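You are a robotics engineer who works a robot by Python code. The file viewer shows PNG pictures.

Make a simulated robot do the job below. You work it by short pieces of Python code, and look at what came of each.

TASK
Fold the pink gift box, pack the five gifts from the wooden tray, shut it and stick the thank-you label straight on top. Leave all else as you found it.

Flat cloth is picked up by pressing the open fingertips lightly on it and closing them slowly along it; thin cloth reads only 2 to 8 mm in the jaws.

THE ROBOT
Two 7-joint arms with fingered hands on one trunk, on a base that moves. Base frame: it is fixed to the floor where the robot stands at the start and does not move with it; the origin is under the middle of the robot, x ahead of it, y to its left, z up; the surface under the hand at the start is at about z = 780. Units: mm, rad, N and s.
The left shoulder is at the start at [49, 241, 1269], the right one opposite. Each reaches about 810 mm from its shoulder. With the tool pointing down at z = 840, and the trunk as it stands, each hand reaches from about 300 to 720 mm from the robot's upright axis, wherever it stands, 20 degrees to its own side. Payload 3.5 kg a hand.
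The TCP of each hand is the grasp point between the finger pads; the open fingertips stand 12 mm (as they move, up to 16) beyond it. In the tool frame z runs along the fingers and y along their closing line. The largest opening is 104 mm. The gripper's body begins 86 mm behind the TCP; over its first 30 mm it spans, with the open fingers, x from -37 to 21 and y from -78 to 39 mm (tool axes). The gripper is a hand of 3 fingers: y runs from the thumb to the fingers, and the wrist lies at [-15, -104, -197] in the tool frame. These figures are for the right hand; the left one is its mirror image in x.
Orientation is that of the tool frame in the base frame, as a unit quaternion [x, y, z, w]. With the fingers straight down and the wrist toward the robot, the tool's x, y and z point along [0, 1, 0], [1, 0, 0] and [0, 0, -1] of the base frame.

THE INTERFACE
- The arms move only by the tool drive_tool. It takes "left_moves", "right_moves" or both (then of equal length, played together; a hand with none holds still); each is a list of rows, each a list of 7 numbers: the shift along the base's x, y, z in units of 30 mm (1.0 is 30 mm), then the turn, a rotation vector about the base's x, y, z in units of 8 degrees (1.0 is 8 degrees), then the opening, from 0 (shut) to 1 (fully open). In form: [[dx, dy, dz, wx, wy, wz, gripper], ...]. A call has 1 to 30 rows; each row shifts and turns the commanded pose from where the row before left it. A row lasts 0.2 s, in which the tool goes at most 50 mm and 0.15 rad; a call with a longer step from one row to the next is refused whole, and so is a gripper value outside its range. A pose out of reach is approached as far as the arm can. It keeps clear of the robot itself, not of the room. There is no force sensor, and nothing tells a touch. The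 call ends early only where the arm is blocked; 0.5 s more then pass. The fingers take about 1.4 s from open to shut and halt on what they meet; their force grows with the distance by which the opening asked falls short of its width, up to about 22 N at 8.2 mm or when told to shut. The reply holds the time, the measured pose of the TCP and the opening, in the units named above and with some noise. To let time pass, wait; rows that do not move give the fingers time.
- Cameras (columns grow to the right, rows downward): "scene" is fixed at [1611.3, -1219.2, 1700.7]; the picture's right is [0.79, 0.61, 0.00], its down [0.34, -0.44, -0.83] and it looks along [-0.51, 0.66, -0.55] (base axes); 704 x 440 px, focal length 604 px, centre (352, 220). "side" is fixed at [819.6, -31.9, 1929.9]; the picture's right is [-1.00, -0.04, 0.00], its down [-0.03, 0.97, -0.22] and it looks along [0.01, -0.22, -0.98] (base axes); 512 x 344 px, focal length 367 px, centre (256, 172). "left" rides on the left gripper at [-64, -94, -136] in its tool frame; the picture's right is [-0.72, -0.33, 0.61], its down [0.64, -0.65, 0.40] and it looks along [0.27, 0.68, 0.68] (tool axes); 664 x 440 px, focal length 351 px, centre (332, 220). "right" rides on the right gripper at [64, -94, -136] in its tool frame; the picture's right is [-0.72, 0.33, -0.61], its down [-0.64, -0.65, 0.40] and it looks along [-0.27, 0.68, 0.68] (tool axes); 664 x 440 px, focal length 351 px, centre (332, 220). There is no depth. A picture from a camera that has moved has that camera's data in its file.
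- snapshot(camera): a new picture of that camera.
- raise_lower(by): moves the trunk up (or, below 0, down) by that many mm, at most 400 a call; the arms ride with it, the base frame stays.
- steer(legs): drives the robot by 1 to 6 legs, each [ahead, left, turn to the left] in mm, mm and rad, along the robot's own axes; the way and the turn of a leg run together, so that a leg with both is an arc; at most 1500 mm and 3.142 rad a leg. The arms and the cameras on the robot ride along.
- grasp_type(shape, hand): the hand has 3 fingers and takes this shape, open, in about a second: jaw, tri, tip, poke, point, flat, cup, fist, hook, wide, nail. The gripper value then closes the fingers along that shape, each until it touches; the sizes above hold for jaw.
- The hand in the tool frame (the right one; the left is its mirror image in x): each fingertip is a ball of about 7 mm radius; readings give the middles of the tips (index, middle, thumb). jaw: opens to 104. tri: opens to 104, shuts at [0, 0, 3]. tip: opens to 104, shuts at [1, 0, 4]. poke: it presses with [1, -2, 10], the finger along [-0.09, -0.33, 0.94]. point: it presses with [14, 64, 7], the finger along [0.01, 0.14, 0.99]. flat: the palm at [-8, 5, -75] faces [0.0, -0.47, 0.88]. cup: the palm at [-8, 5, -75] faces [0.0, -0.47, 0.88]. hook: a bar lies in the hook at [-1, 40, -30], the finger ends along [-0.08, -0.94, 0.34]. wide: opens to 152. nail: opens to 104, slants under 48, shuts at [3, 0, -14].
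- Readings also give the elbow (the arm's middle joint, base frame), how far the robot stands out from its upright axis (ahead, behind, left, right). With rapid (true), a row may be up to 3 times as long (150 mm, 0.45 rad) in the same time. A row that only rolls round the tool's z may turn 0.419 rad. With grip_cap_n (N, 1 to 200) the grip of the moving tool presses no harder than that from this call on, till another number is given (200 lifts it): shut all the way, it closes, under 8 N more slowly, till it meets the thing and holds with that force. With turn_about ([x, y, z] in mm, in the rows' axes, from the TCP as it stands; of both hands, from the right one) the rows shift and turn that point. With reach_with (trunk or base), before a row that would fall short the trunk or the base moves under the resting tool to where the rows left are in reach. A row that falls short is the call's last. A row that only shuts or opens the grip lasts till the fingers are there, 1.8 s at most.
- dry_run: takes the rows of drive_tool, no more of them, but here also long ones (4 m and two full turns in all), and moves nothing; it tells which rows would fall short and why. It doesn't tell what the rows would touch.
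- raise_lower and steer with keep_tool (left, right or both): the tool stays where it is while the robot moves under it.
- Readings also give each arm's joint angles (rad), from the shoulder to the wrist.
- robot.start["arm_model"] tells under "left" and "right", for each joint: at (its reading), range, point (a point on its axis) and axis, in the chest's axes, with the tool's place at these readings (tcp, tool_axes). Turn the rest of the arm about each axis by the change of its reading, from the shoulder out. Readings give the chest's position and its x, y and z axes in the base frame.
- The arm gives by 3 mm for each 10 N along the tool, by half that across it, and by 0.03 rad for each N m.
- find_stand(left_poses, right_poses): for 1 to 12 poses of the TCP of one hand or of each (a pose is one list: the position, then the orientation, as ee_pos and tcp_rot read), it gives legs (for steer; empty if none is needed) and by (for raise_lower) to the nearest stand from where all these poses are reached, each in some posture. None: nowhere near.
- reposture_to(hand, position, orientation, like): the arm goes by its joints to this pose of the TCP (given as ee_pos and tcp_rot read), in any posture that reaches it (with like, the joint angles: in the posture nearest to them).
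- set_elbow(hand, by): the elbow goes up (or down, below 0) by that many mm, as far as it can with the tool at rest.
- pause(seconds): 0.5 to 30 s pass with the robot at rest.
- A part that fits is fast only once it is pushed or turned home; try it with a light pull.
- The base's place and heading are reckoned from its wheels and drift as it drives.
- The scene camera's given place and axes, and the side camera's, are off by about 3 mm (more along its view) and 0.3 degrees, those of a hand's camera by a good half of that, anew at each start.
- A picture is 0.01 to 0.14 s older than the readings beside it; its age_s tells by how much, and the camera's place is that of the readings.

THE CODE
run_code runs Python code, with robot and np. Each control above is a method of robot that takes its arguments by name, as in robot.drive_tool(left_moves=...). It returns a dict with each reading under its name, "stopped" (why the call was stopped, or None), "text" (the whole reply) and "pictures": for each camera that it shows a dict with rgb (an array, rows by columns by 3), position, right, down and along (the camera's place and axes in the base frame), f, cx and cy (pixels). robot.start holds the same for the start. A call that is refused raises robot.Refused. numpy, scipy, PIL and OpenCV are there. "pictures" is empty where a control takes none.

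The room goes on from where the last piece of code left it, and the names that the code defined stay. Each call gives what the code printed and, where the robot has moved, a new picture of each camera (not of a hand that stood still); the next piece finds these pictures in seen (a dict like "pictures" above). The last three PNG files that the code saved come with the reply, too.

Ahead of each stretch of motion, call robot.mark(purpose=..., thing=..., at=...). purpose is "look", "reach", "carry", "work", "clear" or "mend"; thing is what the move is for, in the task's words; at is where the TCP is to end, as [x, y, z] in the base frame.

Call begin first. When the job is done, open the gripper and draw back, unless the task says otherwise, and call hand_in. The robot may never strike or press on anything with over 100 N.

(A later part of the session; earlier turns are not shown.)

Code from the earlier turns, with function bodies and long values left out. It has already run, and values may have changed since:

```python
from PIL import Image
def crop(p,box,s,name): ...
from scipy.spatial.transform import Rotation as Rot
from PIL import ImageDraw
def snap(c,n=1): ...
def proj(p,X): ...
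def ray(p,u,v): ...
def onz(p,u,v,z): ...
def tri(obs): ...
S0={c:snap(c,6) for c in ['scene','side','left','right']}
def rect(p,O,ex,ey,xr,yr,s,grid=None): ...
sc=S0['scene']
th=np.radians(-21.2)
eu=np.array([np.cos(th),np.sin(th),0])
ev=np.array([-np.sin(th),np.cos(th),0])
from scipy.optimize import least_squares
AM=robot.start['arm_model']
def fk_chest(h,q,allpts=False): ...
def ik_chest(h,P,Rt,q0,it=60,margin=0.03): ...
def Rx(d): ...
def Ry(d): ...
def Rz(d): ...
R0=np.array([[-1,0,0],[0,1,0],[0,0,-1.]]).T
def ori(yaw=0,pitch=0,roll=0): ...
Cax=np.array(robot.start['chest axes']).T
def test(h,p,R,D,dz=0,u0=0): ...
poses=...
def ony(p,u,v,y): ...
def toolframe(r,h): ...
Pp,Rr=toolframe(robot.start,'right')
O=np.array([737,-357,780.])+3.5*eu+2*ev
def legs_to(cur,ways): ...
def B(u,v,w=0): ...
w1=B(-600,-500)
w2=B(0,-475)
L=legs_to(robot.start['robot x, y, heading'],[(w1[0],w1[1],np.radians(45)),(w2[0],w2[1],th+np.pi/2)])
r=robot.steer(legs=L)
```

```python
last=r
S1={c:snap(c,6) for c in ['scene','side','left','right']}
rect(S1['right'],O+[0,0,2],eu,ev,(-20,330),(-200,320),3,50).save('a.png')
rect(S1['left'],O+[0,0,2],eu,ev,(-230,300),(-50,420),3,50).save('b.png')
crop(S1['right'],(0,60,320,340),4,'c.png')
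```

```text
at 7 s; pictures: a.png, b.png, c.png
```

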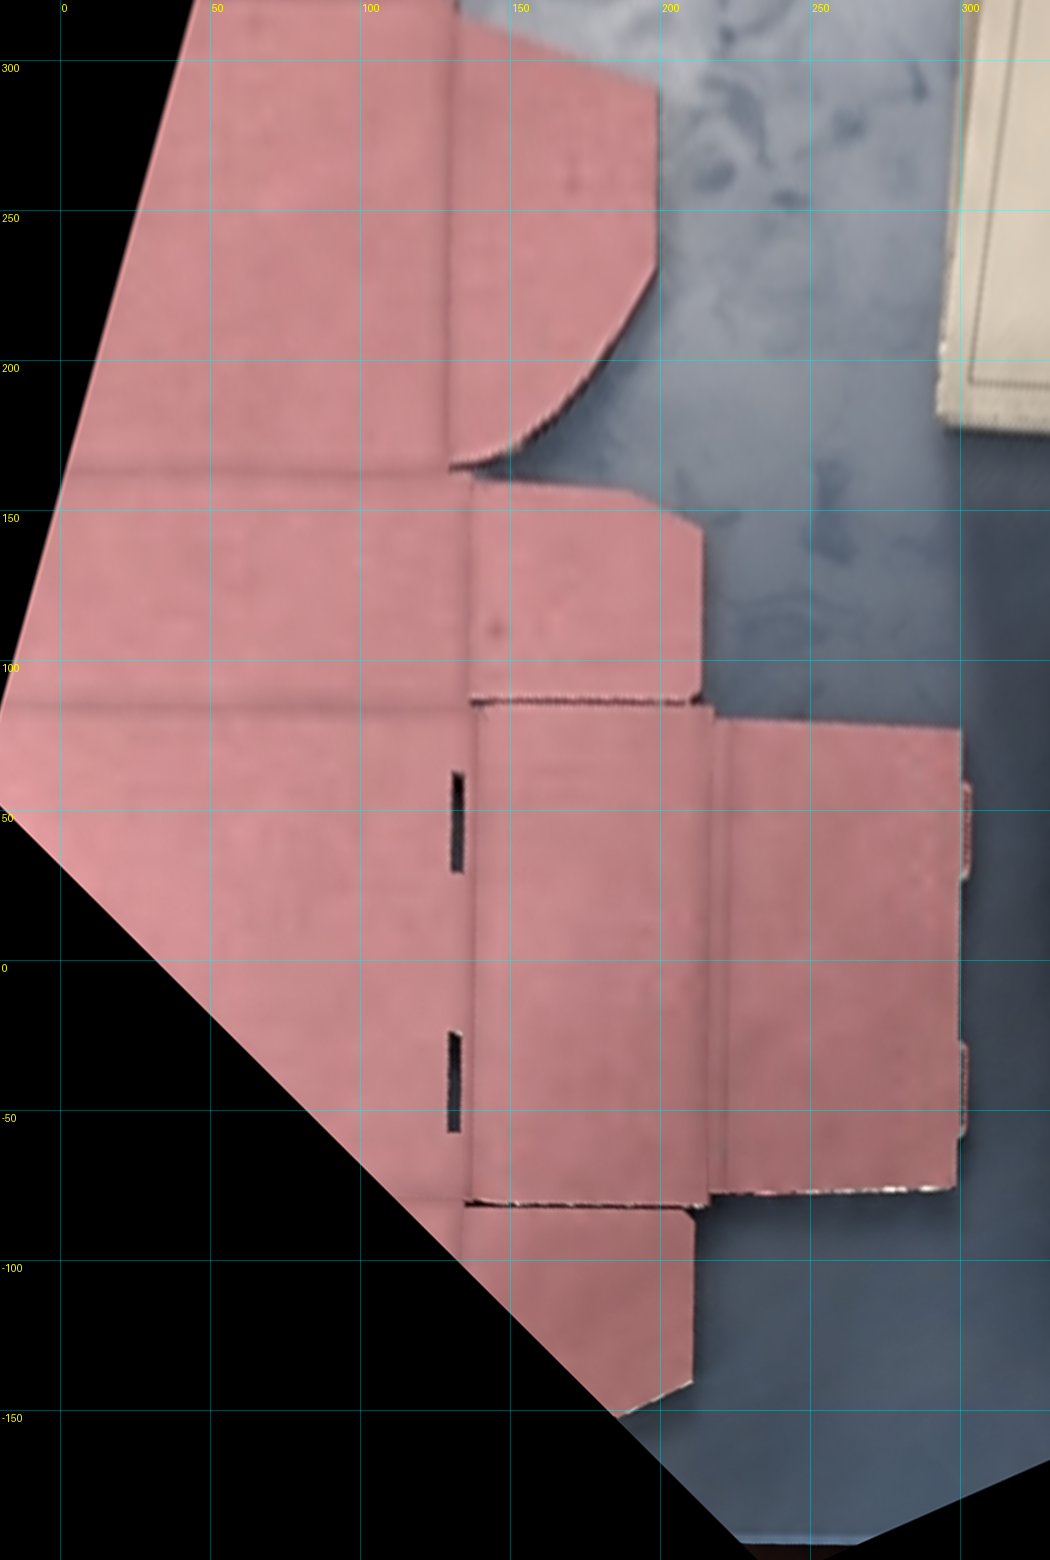

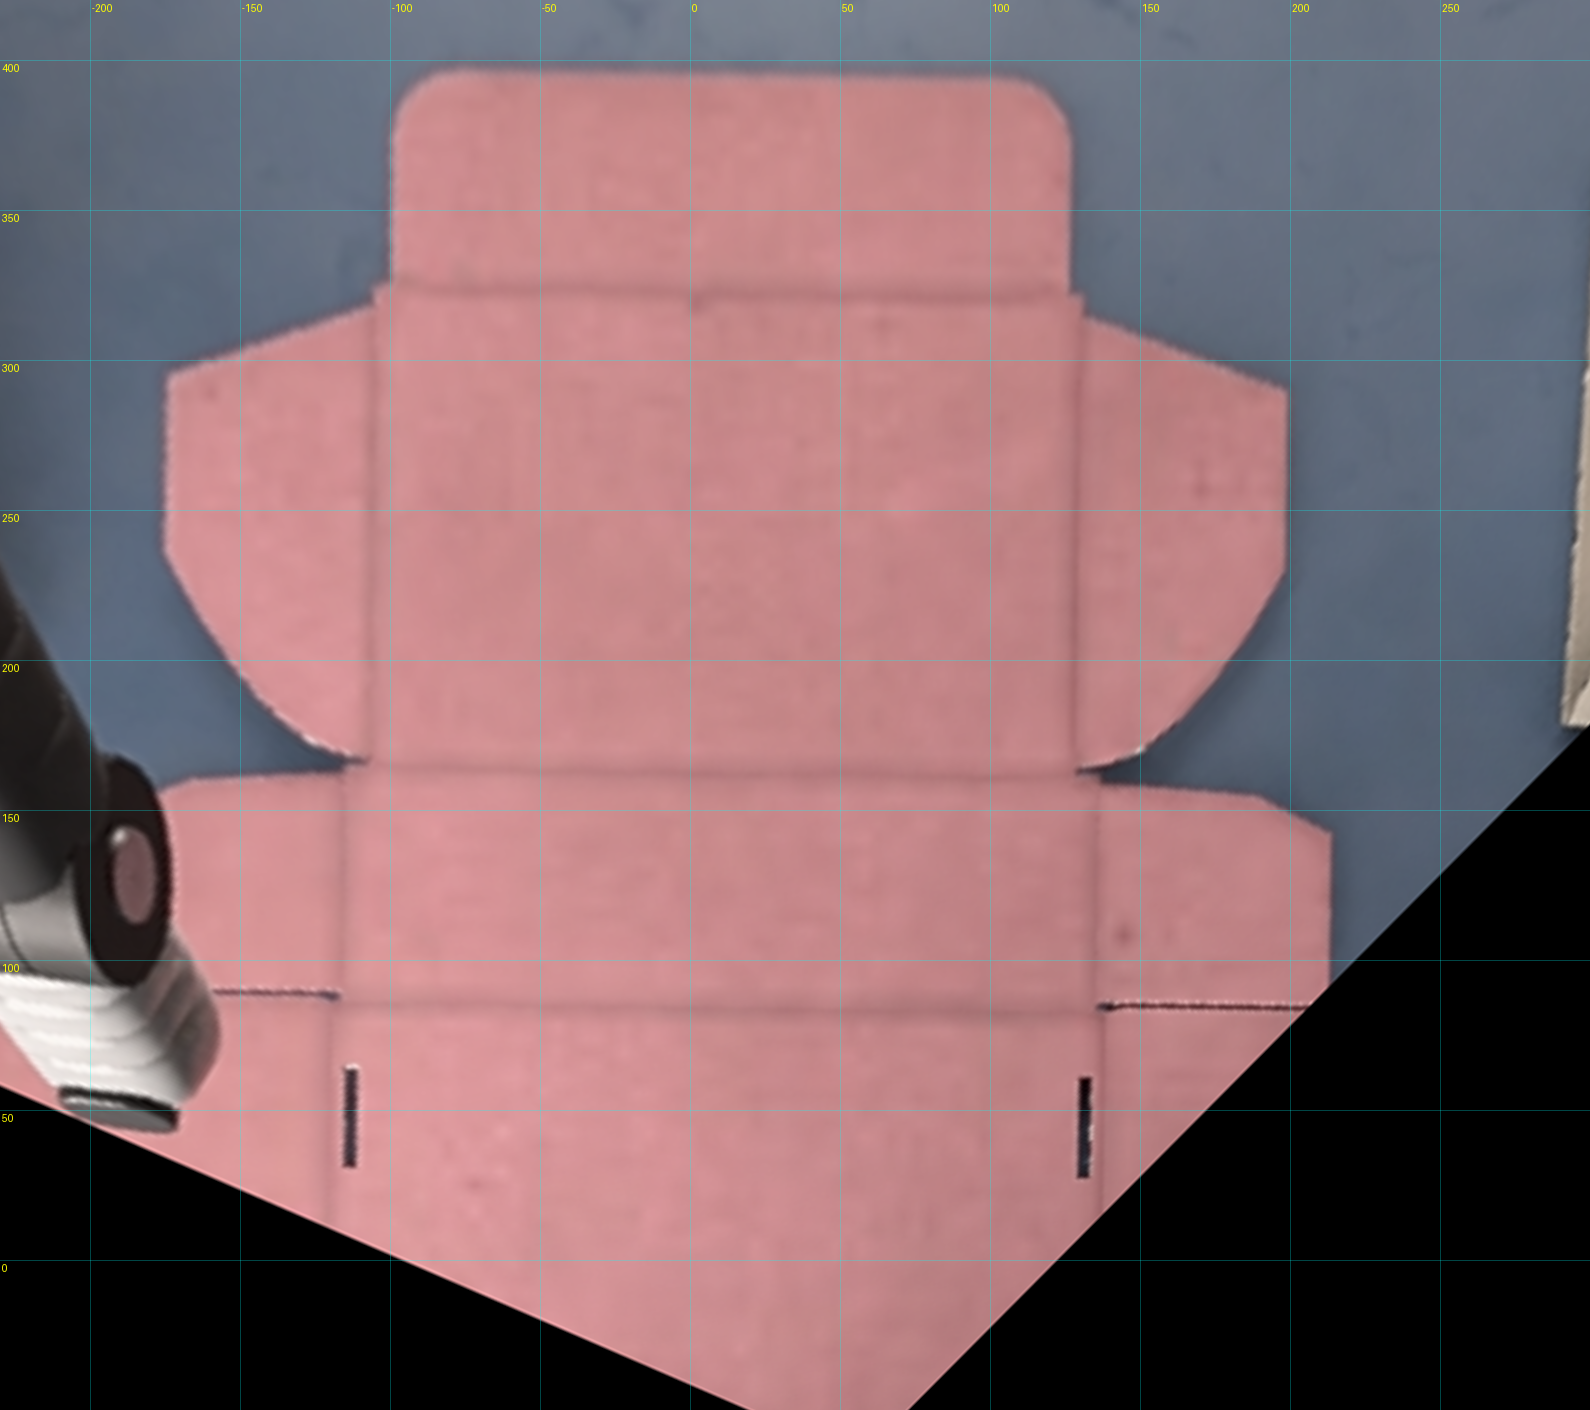

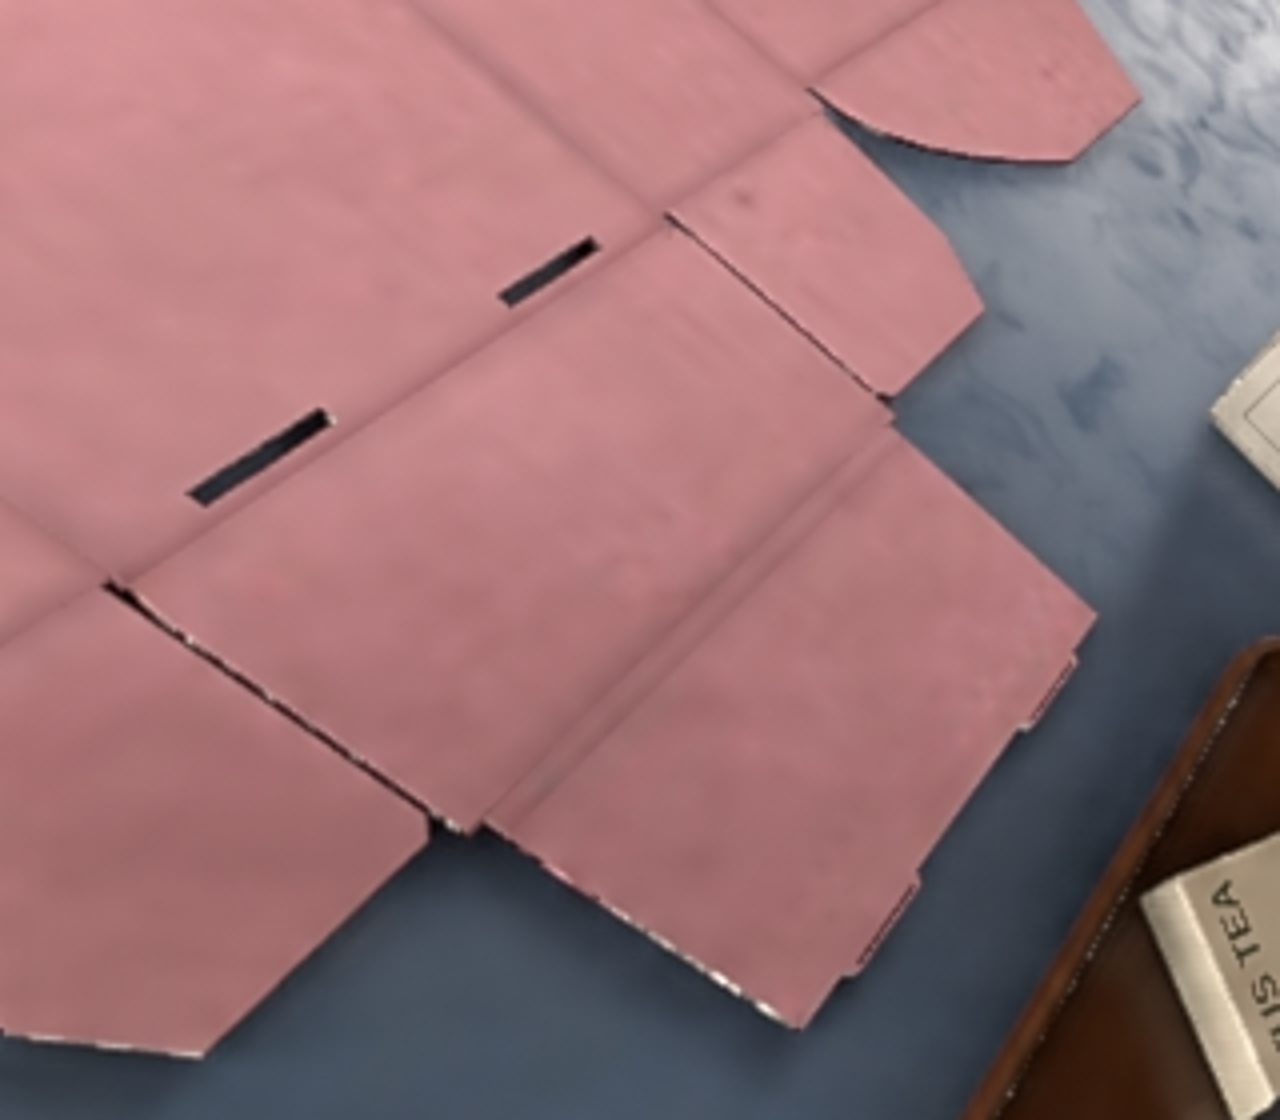

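```python
from scipy.ndimage import map_coordinates, gaussian_filter
TH=2.0
def mir(P,su=1,sv=1): return [(su*a,sv*b) for a,b in P]
ear=[(125.5,84.6),(200,84.6),(203,88),(203,141.5),(179,154.5),(125.5,159)]
PAN={'base':(None,None,None,[(-128,-81.5),(128,-81.5),(128,81.5),(-128,81.5)]),
 'F':('base',(0,-81.5),(-1,0),[(-125.5,-81.5),(125.5,-81.5),(125.5,-159.5),(9,-159.5),(0,-150),(-9,-159.5),(-125.5,-159.5)]),
 'K':('base',(0,81.5),(1,0),[(-125.5,81.5),(125.5,81.5),(125.5,160),(-125.5,160)]),
 'lid':('K',(0,160),(1,0),[(-117.5,160),(117.5,160),(117.5,320),(-117.5,320)]),
 'tuck':('lid',(0,320),(1,0),[(-113,320),(113,320),(113,370),(108,384),(93,392.5),(-93,392.5),(-108,384),(-113,370)])}
for s,n in((1,'R'),(-1,'L')):
    PAN['eF'+n]=('F',(s*125.5,0),(0,-s),mir(ear,s,-1)); PAN['eK'+n]=('K',(s*125.5,0),(0,-s),mir(ear,s,1))
    PAN['S'+n]=('base',(s*128,0),(0,-s),mir([(128,-83.3),(207.5,-83.3),(207.5,83.3),(128,83.3)],s))
    PAN['r'+n]=('S'+n,(s*207.5,0),(0,-s),mir([(207.5,-79.5),(214,-79.5),(214,79.5),(207.5,79.5)],s))
    PAN['I'+n]=('r'+n,(s*214,0),(0,-s),mir([(214,-79.5),(290.3,-76.2),(290.3,-59),(293.3,-58),(293.3,-28.5),(290.3,-27.5),(290.3,27.5),(293.3,28.5),(293.3,58),(290.3,59),(290.3,76.2),(214,79.5)],s))
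    PAN['d'+n]=('lid',(s*117.5,0),(0,-s),mir([(117.5,163),(138,168),(156,183),(172,204),(187,229),(187,290),(117.5,314)],s))
def panelT(name,A,pose=(0,0,0)):
    par,pt,ax,_=PAN[name]
    if par is None: return Rz(pose[2]),np.array([pose[0],pose[1],TH/2+(pose[3] if len(pose)>3 else 0)])
    R,t=panelT(par,A,pose); Ri=Rot.from_rotvec(np.array([ax[0],ax[1],0])*np.radians(A.get(name,0))).as_matrix(); p=np.array([pt[0],pt[1],0.])
    return R@Ri,R@(p-Ri@p)+t
def ppt(name,uv,A,pose=(0,0,0),n=0):
    R,t=panelT(name,A,pose); uv=np.asarray(uv,float); return np.concatenate([uv,np.full(uv.shape[:-1]+(1,),n)],-1)@R.T+t
def camT(p,Ob,thb):
    M=Rz(np.degrees(thb)).T; q=dict(p); q['position']=M@(p['position']-Ob)
    for k in('right','down','along'): q[k]=M@p[k]
    return q
def camadj(p,x):
    q=dict(p); q['position']=p['position']+x[:3]; M=Rot.from_rotvec(np.radians(x[3:6])).as_matrix()
    for k in('right','down','along'): q[k]=M@p[k]
    return q
def pinkness(p):
    a=p['rgb'].astype(float); return gaussian_filter((a[...,0]-a[...,2]),0.5)
OUT=[]
for s in(1,-1):
    for a,b,nn in [((203,90),(203,139),(1,0)),((203,-90),(203,-139),(1,0)),((218,79.3),(287,76.4),(0,1)),((218,-79.3),(287,-76.4),(0,-1)),((290.3,-24),(290.3,24),(1,0)),((187,233),(187,286),(1,0)),((113,326),(113,366),(1,0)),((5,392.5),(88,392.5),(0,1)),((15,-159.5),(120,-159.5),(0,-1)),((183,291.4),(122,312.4),(.33,.94))]:
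        for t in np.linspace(0,1,7):
            q=np.array(a)*(1-t)+np.array(b)*t; OUT.append((s*q[0],q[1],s*nn[0],nn[1]))
OUT=np.array(OUT)
def find_edges(p,pose,rng=14):
    im=pinkness(p); res=[]
    for u,v,nu,nv in OUT:
        ts=np.arange(-rng,rng+.01,.25); X=ppt('base',np.c_[u+ts*nu,v+ts*nv],{},pose,TH/2*0.6); px=proj(p,X)
        if (px<2).any() or (px[:,0]>im.shape[1]-2).any() or (px[:,1]>im.shape[0]-2).any(): continue
        val=map_coordinates(im,[px[:,1]-.5,px[:,0]-.5],order=1); hi=np.median(val[:8]); lo=np.median(val[-8:])
        if hi<28 or lo>-8: continue
        k=np.where((val[:-1]>=(hi+lo)/2)&(val[1:]<(hi+lo)/2))[0]
        if len(k)!=1: continue
        k=k[0]; f=(val[k]-(hi+lo)/2)/(val[k]-val[k+1]); res.append((u,v,nu,nv,*(px[k]*(1-f)+px[k+1]*f)))
    return np.array(res)
def eres(p,E,pose,dz=0):
    X=np.array([onz(p,e[4],e[5],TH*.8+dz) for e in E])[:,:2]; X=(X-pose[:2])@Rz(pose[2])[:2,:2]
    return ((X-E[:,:2])*E[:,2:4]).sum(1)
FIX={}
for c in('side','scene'):
    p=camT(S0[c],O,th); E=find_edges(p,(0,0,0))
    f=lambda x:np.r_[eres(camadj(p,x),E,np.zeros(3))/0.8,x[:3]/4,x[3:6]/0.3]
    s=least_squares(f,np.zeros(6),loss='soft_l1'); FIX[c]={k:v for k,v in camadj(p,s.x).items() if k!='rgb'}
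    print(c,len(E),s.x,np.std(f(s.x)[:-6])*.8,np.mean(f(s.x)[:-6])*.8)
Es={};Ps={}
for c in('left','right'):
    Ps[c]=camT(S1[c],O,th); Es[c]=find_edges(Ps[c],(8.8,3,-.6),8)
    s=least_squares(lambda x:eres(Ps[c],Es[c],x[:3],x[3]),[8.8,3,-.6,0],loss='soft_l1'); print(c,len(Es[c]),s.x,np.std(s.fun))
f=lambda x:np.concatenate([eres(camadj(Ps[c],x[4+6*i:10+6*i]),Es[c],x[:3],x[3])/.6 for i,c in enumerate(Ps)]+[x[4:7]/1.7,x[7:10]/.18,x[10:13]/1.7,x[13:16]/.18,[x[3]/2]])
s=least_squares(f,np.r_[8.8,3,-.6,0,np.zeros(12)],loss='soft_l1'); print(s.x)
xs1=s.x
```

```text
side 140 [ 1.78 -8.46  2.27  0.41  0.15  0.11] 0.5248716211137715 0.10779088819996824
scene 135 [ 3.5  -1.04  0.53  0.15  0.01  0.  ] 0.6368264356884303 -0.009104092696517413
left 63 [ 8.58  2.28 -0.83  0.99] 0.21565676558135913
right 42 [ 9.83  3.16 -0.61  0.94] 0.27304124387245626
[ 9.6   3.02 -0.69  0.67 -0.13  0.33 -0.28  0.03 -0.1   0.08  0.13 -0.33 -0.18 -0.02  0.1  -0.07]
at 7 s; pictures: none, as the robot has not moved
```

```python
from scipy.spatial.transform import Slerp
Or=O+9.4*eu+2.9*ev+[0,0,0.5]; thr=th+np.radians(-0.7)
def MB(): return Rz(np.degrees(thr))
def toB(p): return Or+MB()@np.asarray(p,float)
def toT(P): return MB().T@(np.asarray(P,float)-Or)
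def meas(h,r=None):
    r=r or last; return toT(r[h+'_ee_pos']),MB().T@Rot.from_quat(r[h+'_tcp_rot']).as_matrix()
def tips(h,r=None):
    r=r or last; p,R=meas(h,r); return p+np.array(r[h+'_fingertips'])@R.T
CMD={h:[*meas(h),1.0] for h in('left','right')}
def ang(Ra,Rb): return np.linalg.norm(Rot.from_matrix(Rb@Ra.T).as_rotvec())
def path(start,ways,v=30,w=0.11,n=None,ease=True,smooth=True):
    "ways: list of (p,R,g); returns poses, one per row"
    from scipy.interpolate import PchipInterpolator
    W=[tuple(start)]
    for x in ways:
        W.append((np.array(x[0],float) if x[0] is not None else W[-1][0],x[1] if x[1] is not None else W[-1][1],x[2] if len(x)>2 and x[2] is not None else W[-1][2]))
    d=[max(np.linalg.norm(b[0]-a[0])/v,ang(a[1],b[1])/w,abs(b[2]-a[2])/0.16,1e-3) for a,b in zip(W,W[1:])]
    s=np.r_[0,np.cumsum(d)]; N=n or max(1,int(np.ceil(s[-1]*(1.15 if ease and s[-1]>3 else 1))))
    t=np.arange(1,N+1)/N
    if ease and N>3: t=0.65*t+0.35*(3*t*t-2*t**3)
    t=np.minimum(t*s[-1],s[-1]); Pp=np.array([x[0] for x in W])
    pos=PchipInterpolator(s,Pp)(t) if smooth and len(W)>2 else np.stack([np.interp(t,s,Pp[:,i]) for i in range(3)],1)
    Rs=Slerp(s,Rot.from_matrix([x[1] for x in W]))(t).as_matrix(); g=np.interp(t,s,[x[2] for x in W])
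    return [(pos[i],Rs[i],g[i]) for i in range(N)]
def rows(start,poses):
    out=[];p,R=start[0],start[1]
    for q,S,g in poses:
        out.append([*(MB()@(q-p)/30),*(MB()@Rot.from_matrix(S@R.T).as_rotvec()/np.radians(8)),float(np.clip(g,0,1))]); p,R=q,S
    return [[float(a) for a in o] for o in out]
def pad(L,R_):
    n=max(len(L or[]),len(R_ or[])); f=lambda X:None if not X else list(X)+[X[-1]]*(n-len(X)); return f(L),f(R_),n
def report(hs=('left','right')):
    for h in hs:
        p,R=meas(h); print(h,'p',p.round(1),'err',(p-CMD[h][0]).round(1),'rot',np.degrees(Rot.from_matrix(R@CMD[h][1].T).as_rotvec()).round(1),'w',last[h+'_width'],'q',np.array(last[h+'_joint angles']))
        print('   tips',tips(h).round(1).tolist(),'tool',last[h+'_fingertips'],'elb',toT(last[h+'_elbow']).round())
def run(L=None,R=None,quiet=False,**kw):
    global last
    L,R,n=pad(L,R)
    for i in range(0,n,30):
        a={}
        if L:a['left_moves']=rows(CMD['left'],L[i:i+30])
        if R:a['right_moves']=rows(CMD['right'],R[i:i+30])
        last=robot.drive_tool(**a,**kw)
        if last['stopped']:
            print('STOPPED',last['stopped']); print(last['text'][:600])
            for h,X in(('left',L),('right',R)):
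                if X: CMD[h]=[*meas(h),X[min(i+29,n-1)][2]]
            report(); return False
        for h,X in(('left',L),('right',R)):
            if X: CMD[h]=list(X[i:i+30][-1])
    if not quiet: report([h for h,X in(('left',L),('right',R)) if X])
    return True
def dry(L=None,R=None):
    L,R,n=pad(L,R); a={}
    idx=list(range(n)) if n<=30 else sorted(set(np.linspace(0,n-1,30).round().astype(int)))
    if L:a['left_moves']=rows(CMD['left'],[L[i] for i in idx])
    if R:a['right_moves']=rows(CMD['right'],[R[i] for i in idx])
    t=robot.dry_run(**a)['text']; print('dry',n,t); return t
def mark(purpose,thing,p): robot.mark(purpose=purpose,thing=thing,at=[float(a) for a in toB(p)])
def view(c,n=3):
    p=snap(c,n)
    if c in FIX: return dict(FIX[c],rgb=p['rgb'])
    return camT(p,Or,thr)
def overlay(p,A,pose=(0,0,0),box=None,s=2,name='a.png',only=None,pts=None):
    im=Image.fromarray(p['rgb']); box=box or(0,0,im.width,im.height); im=im.crop(box); im=im.resize((im.width*s,im.height*s),Image.BICUBIC); d=ImageDraw.Draw(im,'RGBA')
    if A is not None:
      for k in (only or PAN):
        X=ppt(k,PAN[k][3]+[PAN[k][3][0]],A,pose)
        for a,b in zip(X,X[1:]):
            if min((a-p['position'])@p['along'],(b-p['position'])@p['along'])>10:
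                q=(proj(p,np.array([a,b]))-box[:2])*s; d.line([tuple(q[0]),tuple(q[1])],fill=(0,255,0,150))
    for X in (pts if pts is not None else []):
        q=(proj(p,X)-box[:2])*s; d.ellipse([q[0]-3,q[1]-3,q[0]+3,q[1]+3],outline=(255,255,0))
    if name: im.save(name)
    return im
print(CMD, toT(last['robot x, y, heading'][:2]+[0]))
for yaw in(20,35,45):
  dry(L=path(CMD['left'],[([-50,20,40],ori(-50,0),0.4)]),R=path(CMD['right'],[([120,-150,80],ori(yaw,15),.35),([85,-150,10],ori(yaw,15),.35)]))
```

```text
{'left': [array([-21.57,  37.02, 375.5 ]), array([[-1.  , -0.02,  0.  ],
       [-0.02,  1.  ,  0.  ],
       [ 0.  ,  0.  , -1.  ]]), 1.0], 'right': [array([ 295.92, -105.01,  198.2 ]), array([[-1.  , -0.01,  0.  ],
       [-0.01,  1.  ,  0.  ],
       [ 0.  ,  0.  , -1.  ]]), 1.0]} [  -5.76 -463.17 -780.5 ]
dry 13 right hand would fall short: row 1, 2, 3, 4, 5 (row 1: joint 4 at its end (1 is at the shoulder); short by 12.0 mm and 0.017 rad; another posture of the arm reaches the last pose; with reach_with the robot looks for a place from which the rows are in reach)
left fingertips at the last pose, as now bent (base frame): [[770.0, -308.0, 818.0], [765.0, -291.0, 817.0], [657.0, -339.0, 819.0]]
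right fingertips at the last pose, as now bent (base frame): [[770.0, -471.0, 802.0], [787.0, -470.0, 801.0], [773.0, -584.0, 773.0]]
dry 13 right hand would fall short: row 1, 2, 3, 4 (row 1: joint 4 at its end (1 is at the shoulder); short by 11.0 mm and 0.035 rad; another posture of the arm reaches the last pose; with reach_with the robot looks for a place from which the rows are in reach)
left fingertips at the last pose, as now bent (base frame): [[770.0, -308.0, 818.0], [765.0, -291.0, 817.0], [657.0, -339.0, 819.0]]
right fingertips at the last pose, as now bent (base frame): [[756.0, -474.0, 802.0], [772.0, -469.0, 801.0], [788.0, -583.0, 773.0]]
dry 13 right hand would fall short: row 1, 2, 3, 4 (row 1: joint 4 at its end (1 is at the shoulder); short by 11.0 mm and 0.035 rad; another posture of the arm reaches the last pose; with reach_with the robot looks for a place from which the rows are in reach)
left fingertips at the last pose, as now bent (base frame): [[770.0, -308.0, 818.0], [765.0, -291.0, 817.0], [657.0, -339.0, 819.0]]
right fingertips at the last pose, as now bent (base frame): [[747.0, -478.0, 802.0], [762.0, -470.0, 801.0], [797.0, -580.0, 772.0]]
at 7 s; pictures: scene, side
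```

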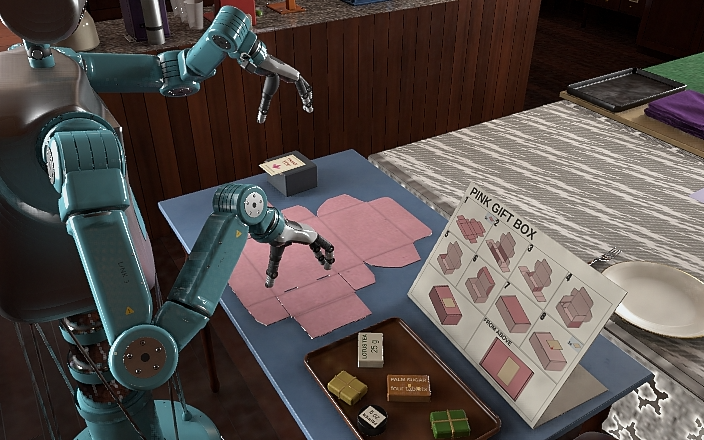

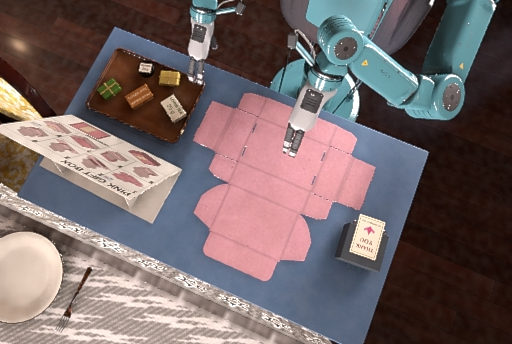

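```python
Lp=path(CMD['left'],[([-60,15,30],ori(-45,0),0.4)])
Rp=path(CMD['right'],[([262,-100,135],ori(12,3),.8),([170,-125,70],ori(22,10),.5),([95,-155,35],ori(25,15),.33)],n=len(Lp))
t=dry(Lp,Rp)
if 'short' not in t:
    mark('reach','pink gift box front wall',[95,-155,35])
    last=robot.grasp_type(shape='nail',hand='right'); print(last['right_fingertips'])
    run(Lp,Rp)
```

```text
dry 14 every row is in reach
left fingertips at the last pose, as now bent (base frame): [[757.0, -304.0, 808.0], [751.0, -288.0, 807.0], [647.0, -344.0, 809.0]]
right fingertips at the last pose, as now bent (base frame): [[773.0, -480.0, 827.0], [790.0, -477.0, 826.0], [785.0, -592.0, 798.0]]
[[-0.1, 58.2, 2.1], [-9.5, -2.8, -42.7], [0.6, -59.4, 1.9]]
left p [-57.7  13.3  31.7] err [ 2.3 -1.7  1.7] rot [-0.2  0.3  0.2] w 42.5 q [ 0.92  0.45 -1.4   1.49  0.71 -0.75  0.36]
   tips [[-34.6, 28.8, 26.7], [-46.2, 41.2, 28.1], [-77.4, -6.6, 28.6]] tool [[-5.5, 27.3, 4.8], [11.5, 27.9, 3.5], [-0.1, -28.0, 3.3]] elb [-363. -209.  303.]
right p [  95.6 -153.7   34.3] err [ 0.6  1.3 -0.7] rot [ 0.3 -0.2 -0.1] w 35.2 q [-0.43  0.29 -0.41  2.17 -0.07 -0.69  0.13]
   tips [[85.9, -137.7, 53.6], [110.6, -165.4, 80.0], [106.3, -179.4, 41.7]] tool [[2.0, 23.0, -13.8], [-8.9, -4.4, -48.5], [1.1, -24.9, -14.4]] elb [ 308. -530.  221.]
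at 11 s; pictures: scene, right, left, side
```

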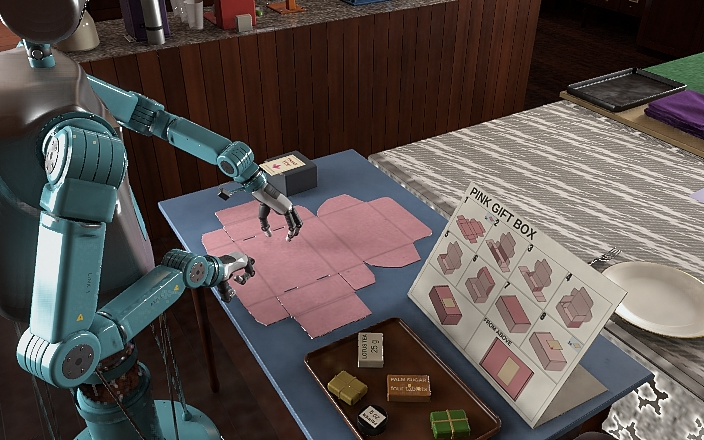

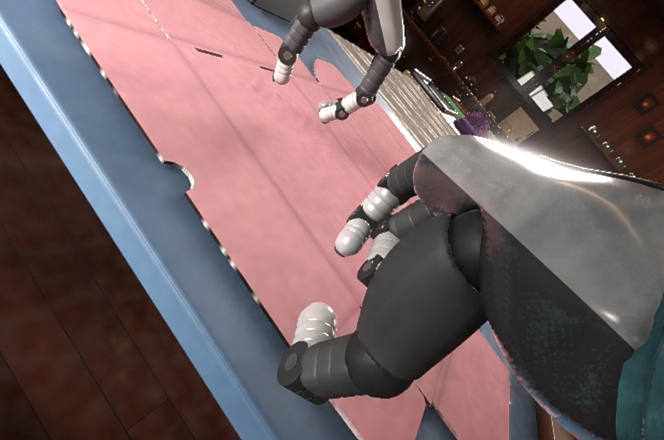

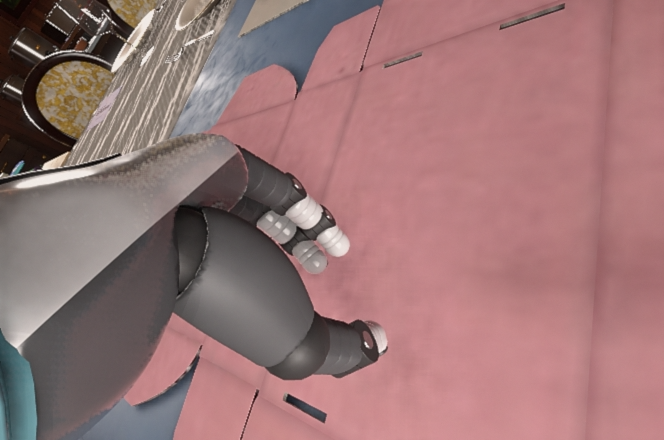

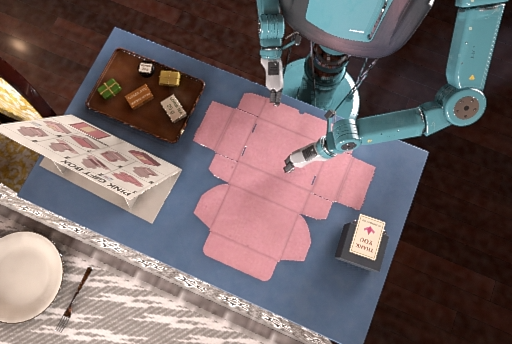

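```python
V={c:view(c) for c in('left','right','side','scene')}
last=robot.snapshot(camera='right') if False else last
overlay(V['right'],{},box=(140,130,460,440),s=4,name='a.png',pts=tips('right'))
p,R=meas('right')
rect(V['right'],p+R[:,0]*1.5,R[:,1],-R[:,2],(-70,60),(-20,90),9,10).save('b.png')
overlay(V['right'],None,box=(260,30,420,140),s=8,name='c.png',pts=tips('left'))
print(robot.snapshot(camera='right').keys())
```

```text
dict_keys(['stopped', 'text', 'taken', 'pictures'])
at 11 s; pictures: a.png, b.png, c.png
```

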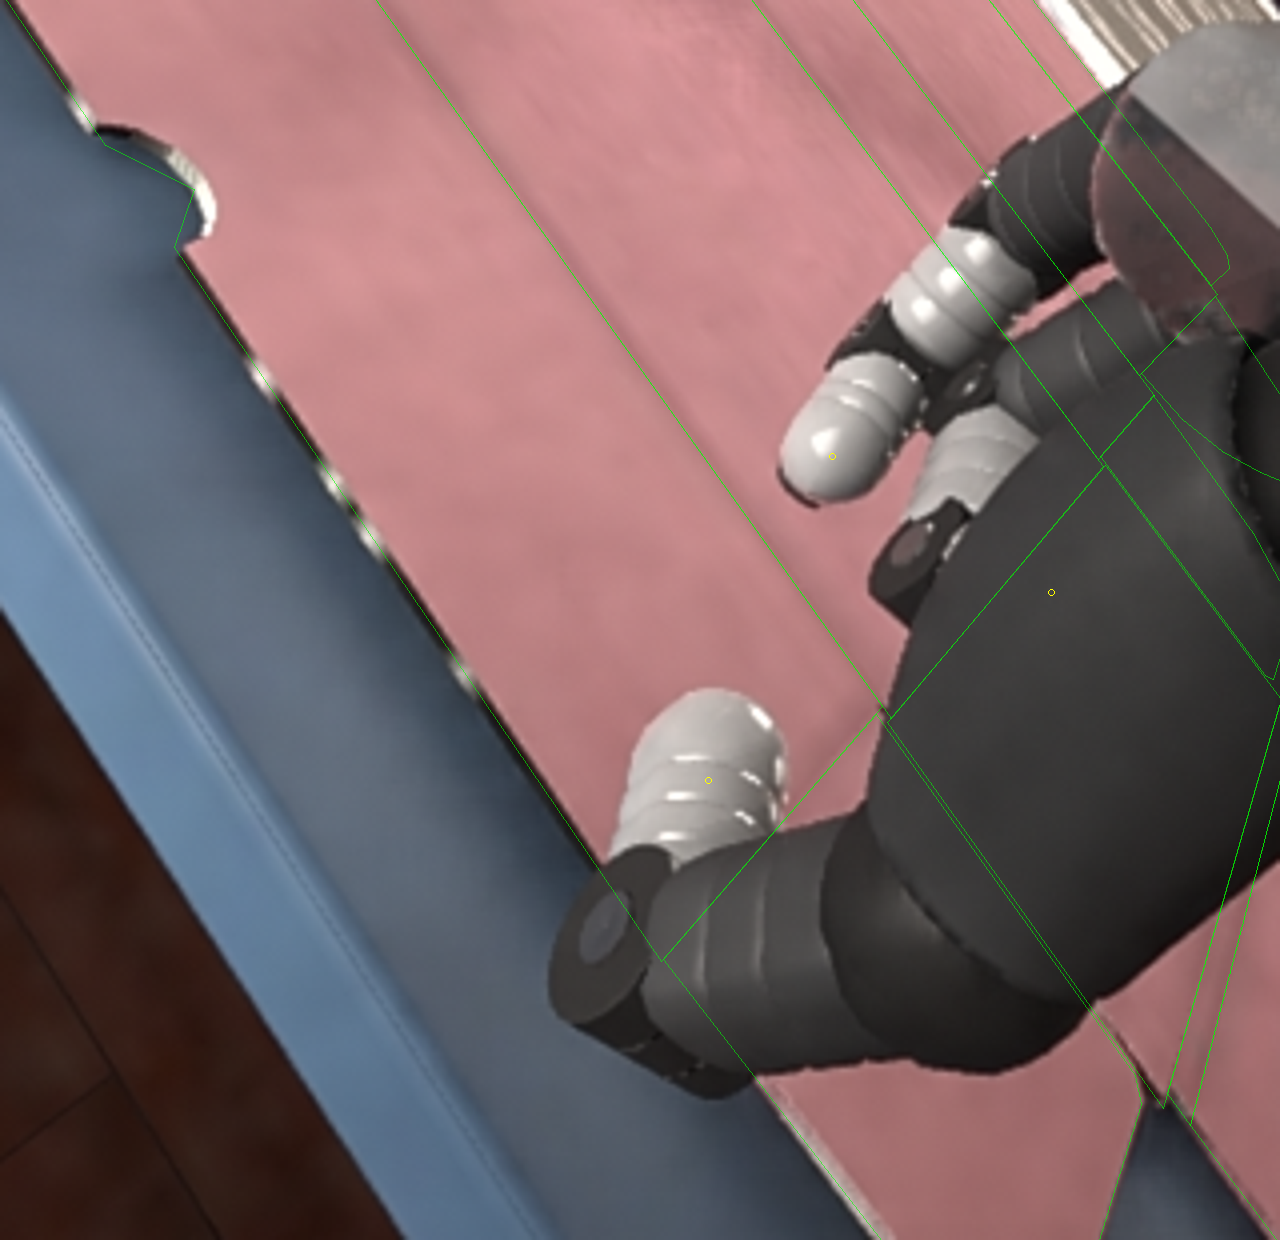

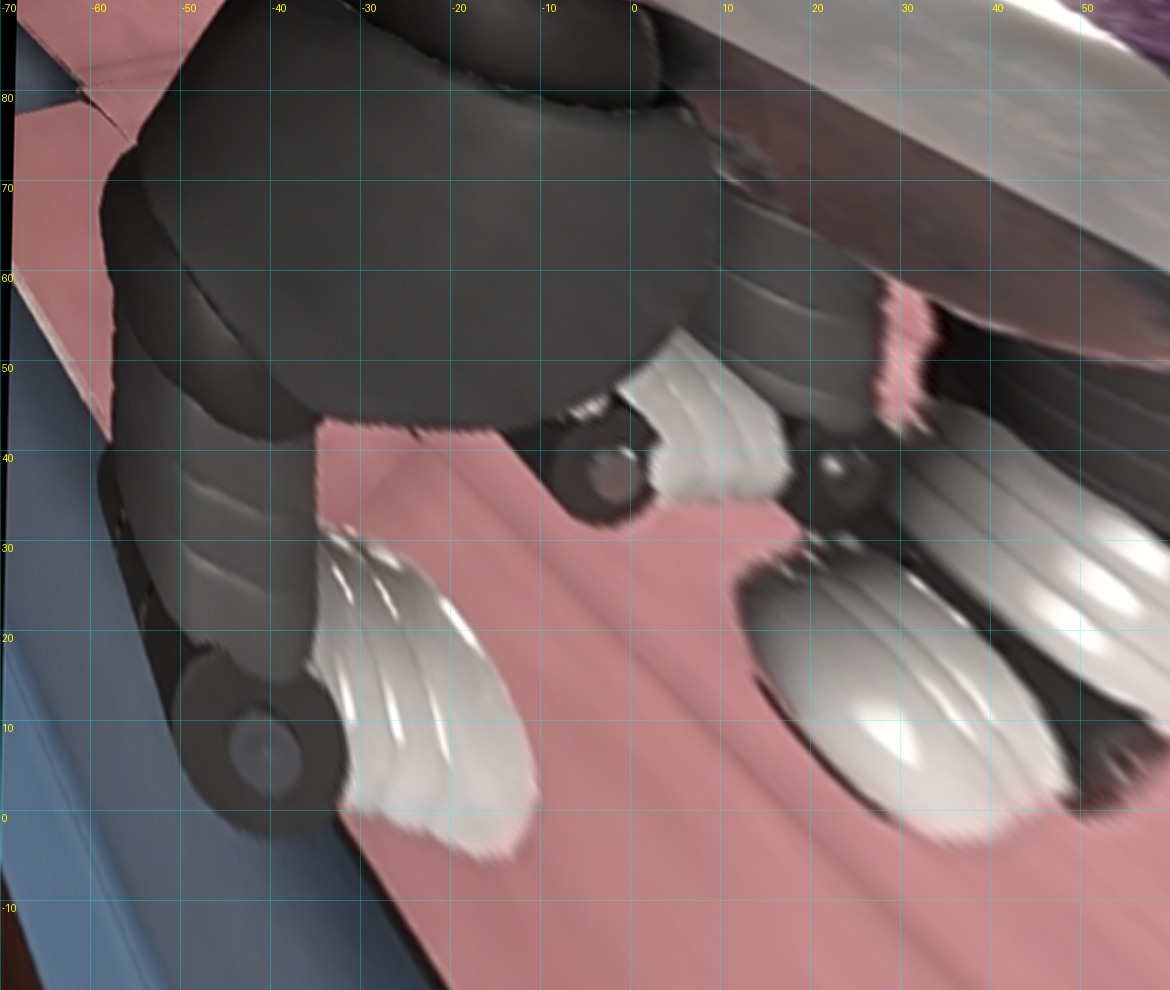

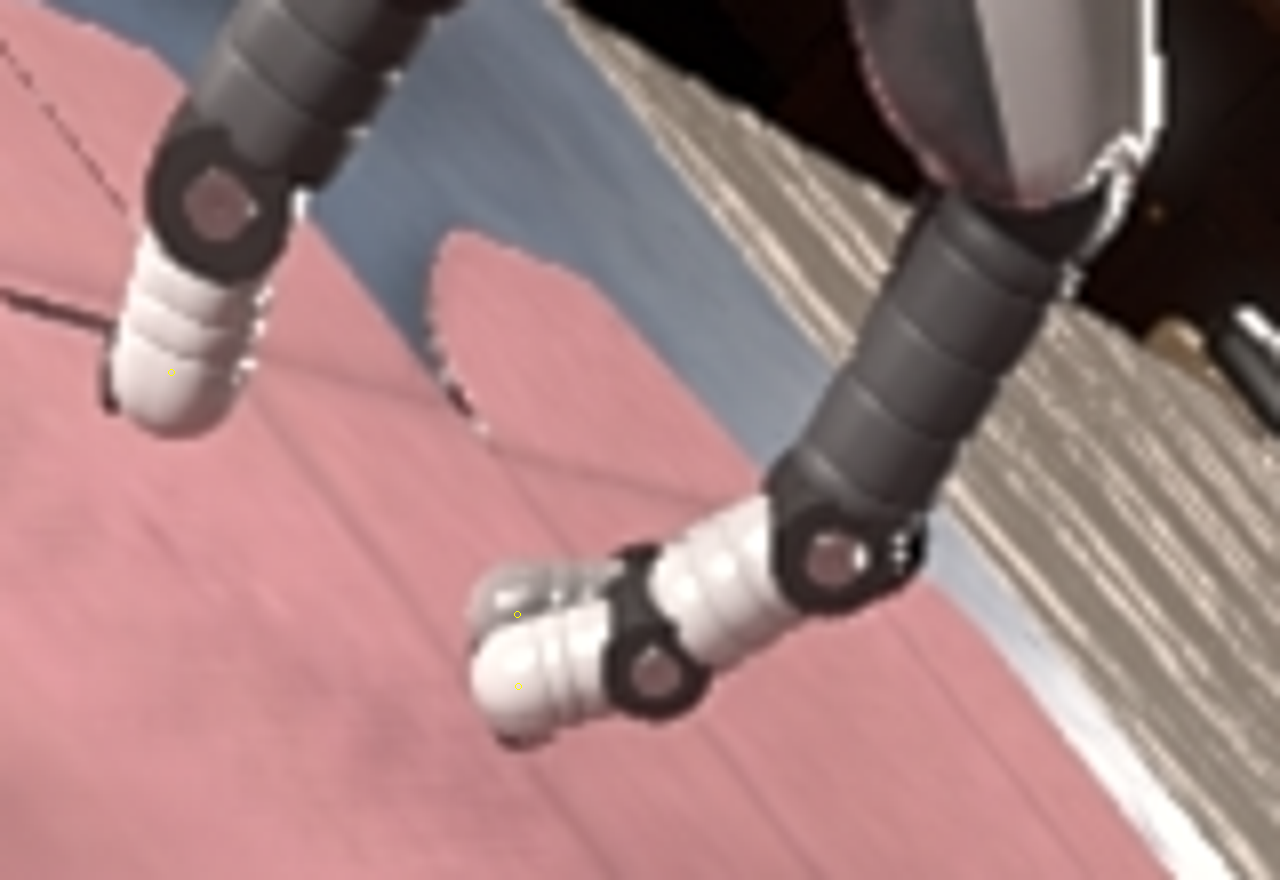

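```python
def at(target,R,pt,g=None): return (np.array(target,float)-R@np.array(pt,float),R,g)
TN=[1.1,-24.9,-14.4]
Rp=path(CMD['right'],[at([90,-172,11],ori(12,6),TN)],v=8,w=0.05)
Lp=path(CMD['left'],[([-60,15,12.5],None)],n=len(Rp))
t=dry(Lp,Rp)
if 'short' not in t:
    mark('reach','pink gift box front wall',Rp[-1][0]); run(Lp,Rp)
```

```text
dry 7 every row is in reach
left fingertips at the last pose, as now bent (base frame): [[729.0, -316.0, 789.0], [723.0, -300.0, 789.0], [675.0, -332.0, 790.0]]
right fingertips at the last pose, as now bent (base frame): [[778.0, -503.0, 795.0], [784.0, -534.0, 826.0], [771.0, -550.0, 791.0]]
left p [-57.6  14.6  13.7] err [ 2.4 -0.4  1.2] rot [0.  0.1 0.2] w 42.7 q [ 0.92  0.44 -1.42  1.44  0.7  -0.7   0.37]
   tips [[-34.4, 30.0, 8.9], [-46.1, 42.5, 10.2], [-78.4, -5.9, 10.6]] tool [[-5.5, 27.3, 4.8], [11.5, 27.9, 3.5], [0.3, -29.2, 3.1]] elb [-356. -206.  298.]
right p [  87.7 -145.    -0.9] err [ 2.1  1.  -0.2] rot [0.1 0.1 0.1] w 33.8 q [-0.34  0.15 -0.47  2.04 -0.31 -0.89  0.37]
   tips [[81.0, -123.3, 15.2], [99.0, -151.8, 45.2], [92.2, -171.0, 10.8]] tool [[2.0, 24.3, -13.6], [-9.6, -4.0, -46.8], [1.1, -24.9, -14.4]] elb [ 264. -509.  205.]
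at 13 s; pictures: scene, right, left, side
```

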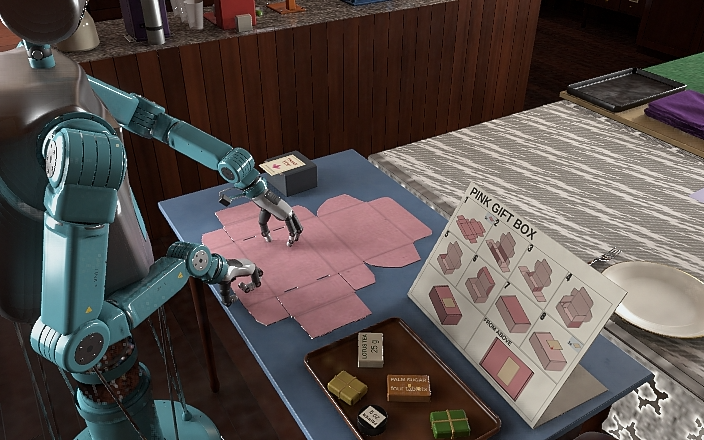

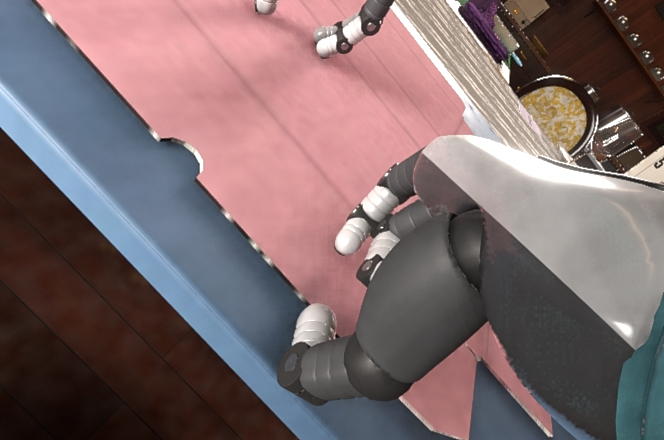

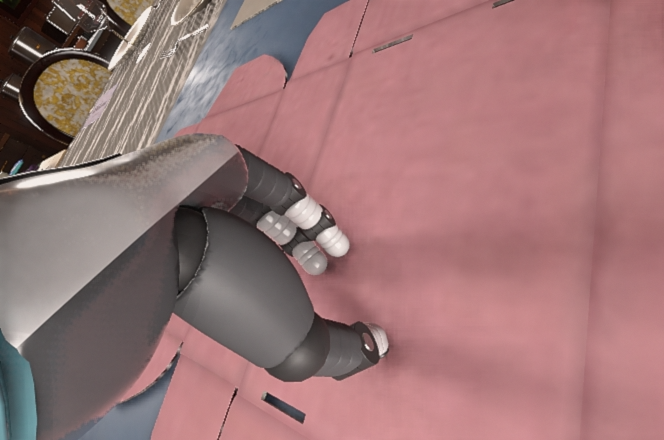

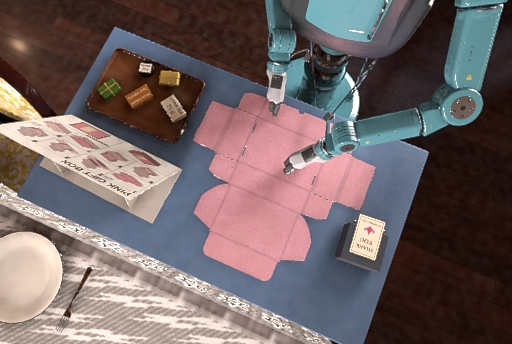

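```python
def rel(h,d,n=1,g=None,R=None):
    return path(CMD[h],[(CMD[h][0]+np.array(d,float),R,g)],n=n,ease=False)
mark('work','pink gift box front wall',CMD['right'][0]+[0,0,-4])
run(rel('left',[0,0,-4],2),rel('right',[0,0,-4],2))
```

```text
left p [-57.4  14.9  14. ] err [ 2.6 -0.1  5.5] rot [-0.1 -0.1  0.2] w 41.0 q [ 0.92  0.44 -1.42  1.44  0.7  -0.69  0.36]
   tips [[-34.2, 30.3, 9.2], [-45.9, 42.7, 10.5], [-78.2, -5.6, 10.9]] tool [[-5.5, 27.3, 4.8], [11.5, 27.9, 3.5], [0.3, -29.2, 3.1]] elb [-355. -207.  297.]
right p [  87.1 -145.3   -5. ] err [ 1.5  0.8 -0.3] rot [0.2 0.2 0.1] w 33.8 q [-0.31  0.19 -0.51  2.03 -0.33 -0.89  0.44]
   tips [[80.4, -123.5, 11.2], [98.5, -152.1, 41.1], [91.6, -171.3, 6.6]] tool [[2.0, 24.3, -13.6], [-9.6, -4.0, -46.8], [1.1, -24.9, -14.4]] elb [ 275. -499.  197.]
at 14 s; pictures: scene, right, side
```

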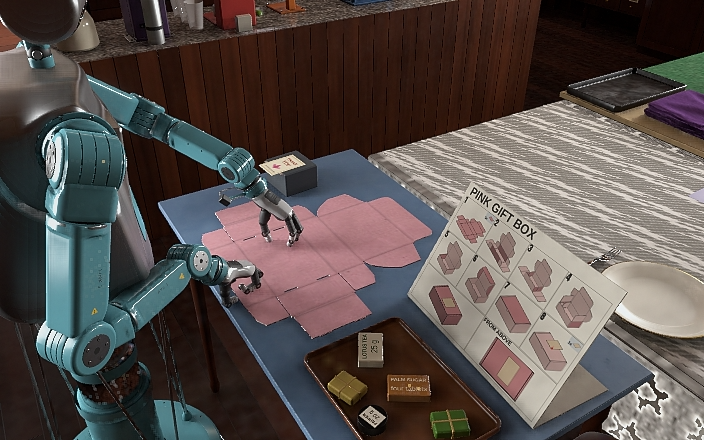

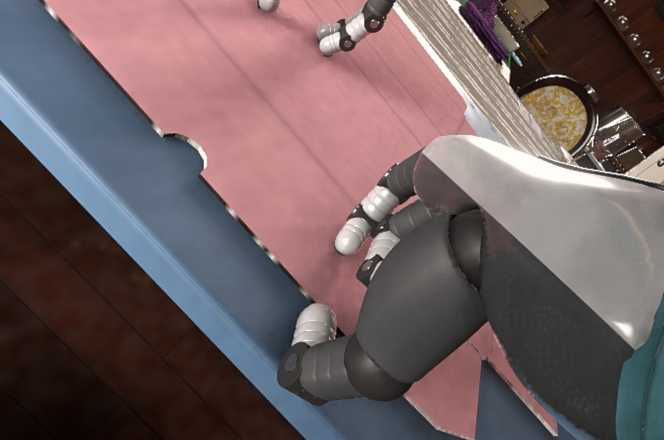

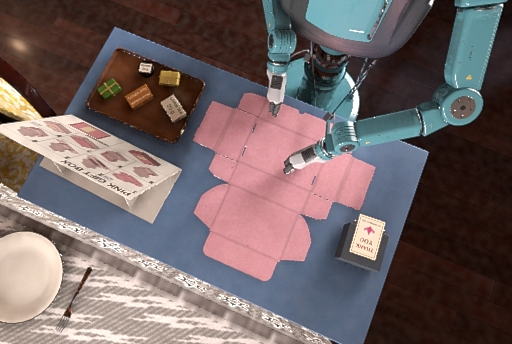

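```python
run(None,rel('right',[0,0,-3],2)); report(['left'])
V['right']=view('right'); overlay(V['right'],None,box=(220,200,420,420),s=6,name='a.png',pts=tips('right'))
```

```text
right p [  85.9 -147.3   -5.3] err [ 0.3 -1.2  2.4] rot [0.2 0.1 0.1] w 34.1 q [-0.28  0.24 -0.55  2.02 -0.34 -0.91  0.51]
   tips [[79.2, -125.5, 10.9], [97.3, -154.1, 40.8], [90.6, -173.1, 7.4]] tool [[2.0, 24.3, -13.6], [-9.6, -4.0, -46.8], [0.9, -24.7, -15.5]] elb [ 288. -494.  205.]
left p [-56.7  15.6  15. ] err [3.3 0.6 6.5] rot [ 0.2 -0.3  0.3] w 42.5 q [ 0.91  0.44 -1.42  1.43  0.7  -0.68  0.36]
   tips [[-33.3, 30.6, 11.3], [-45.2, 43.5, 11.6], [-77.5, -6.2, 11.7]] tool [[-6.1, 27.1, 3.9], [11.5, 27.9, 3.5], [-0.5, -30.1, 3.1]] elb [-357. -207.  298.]
at 15 s; pictures: scene, side, a.png
```

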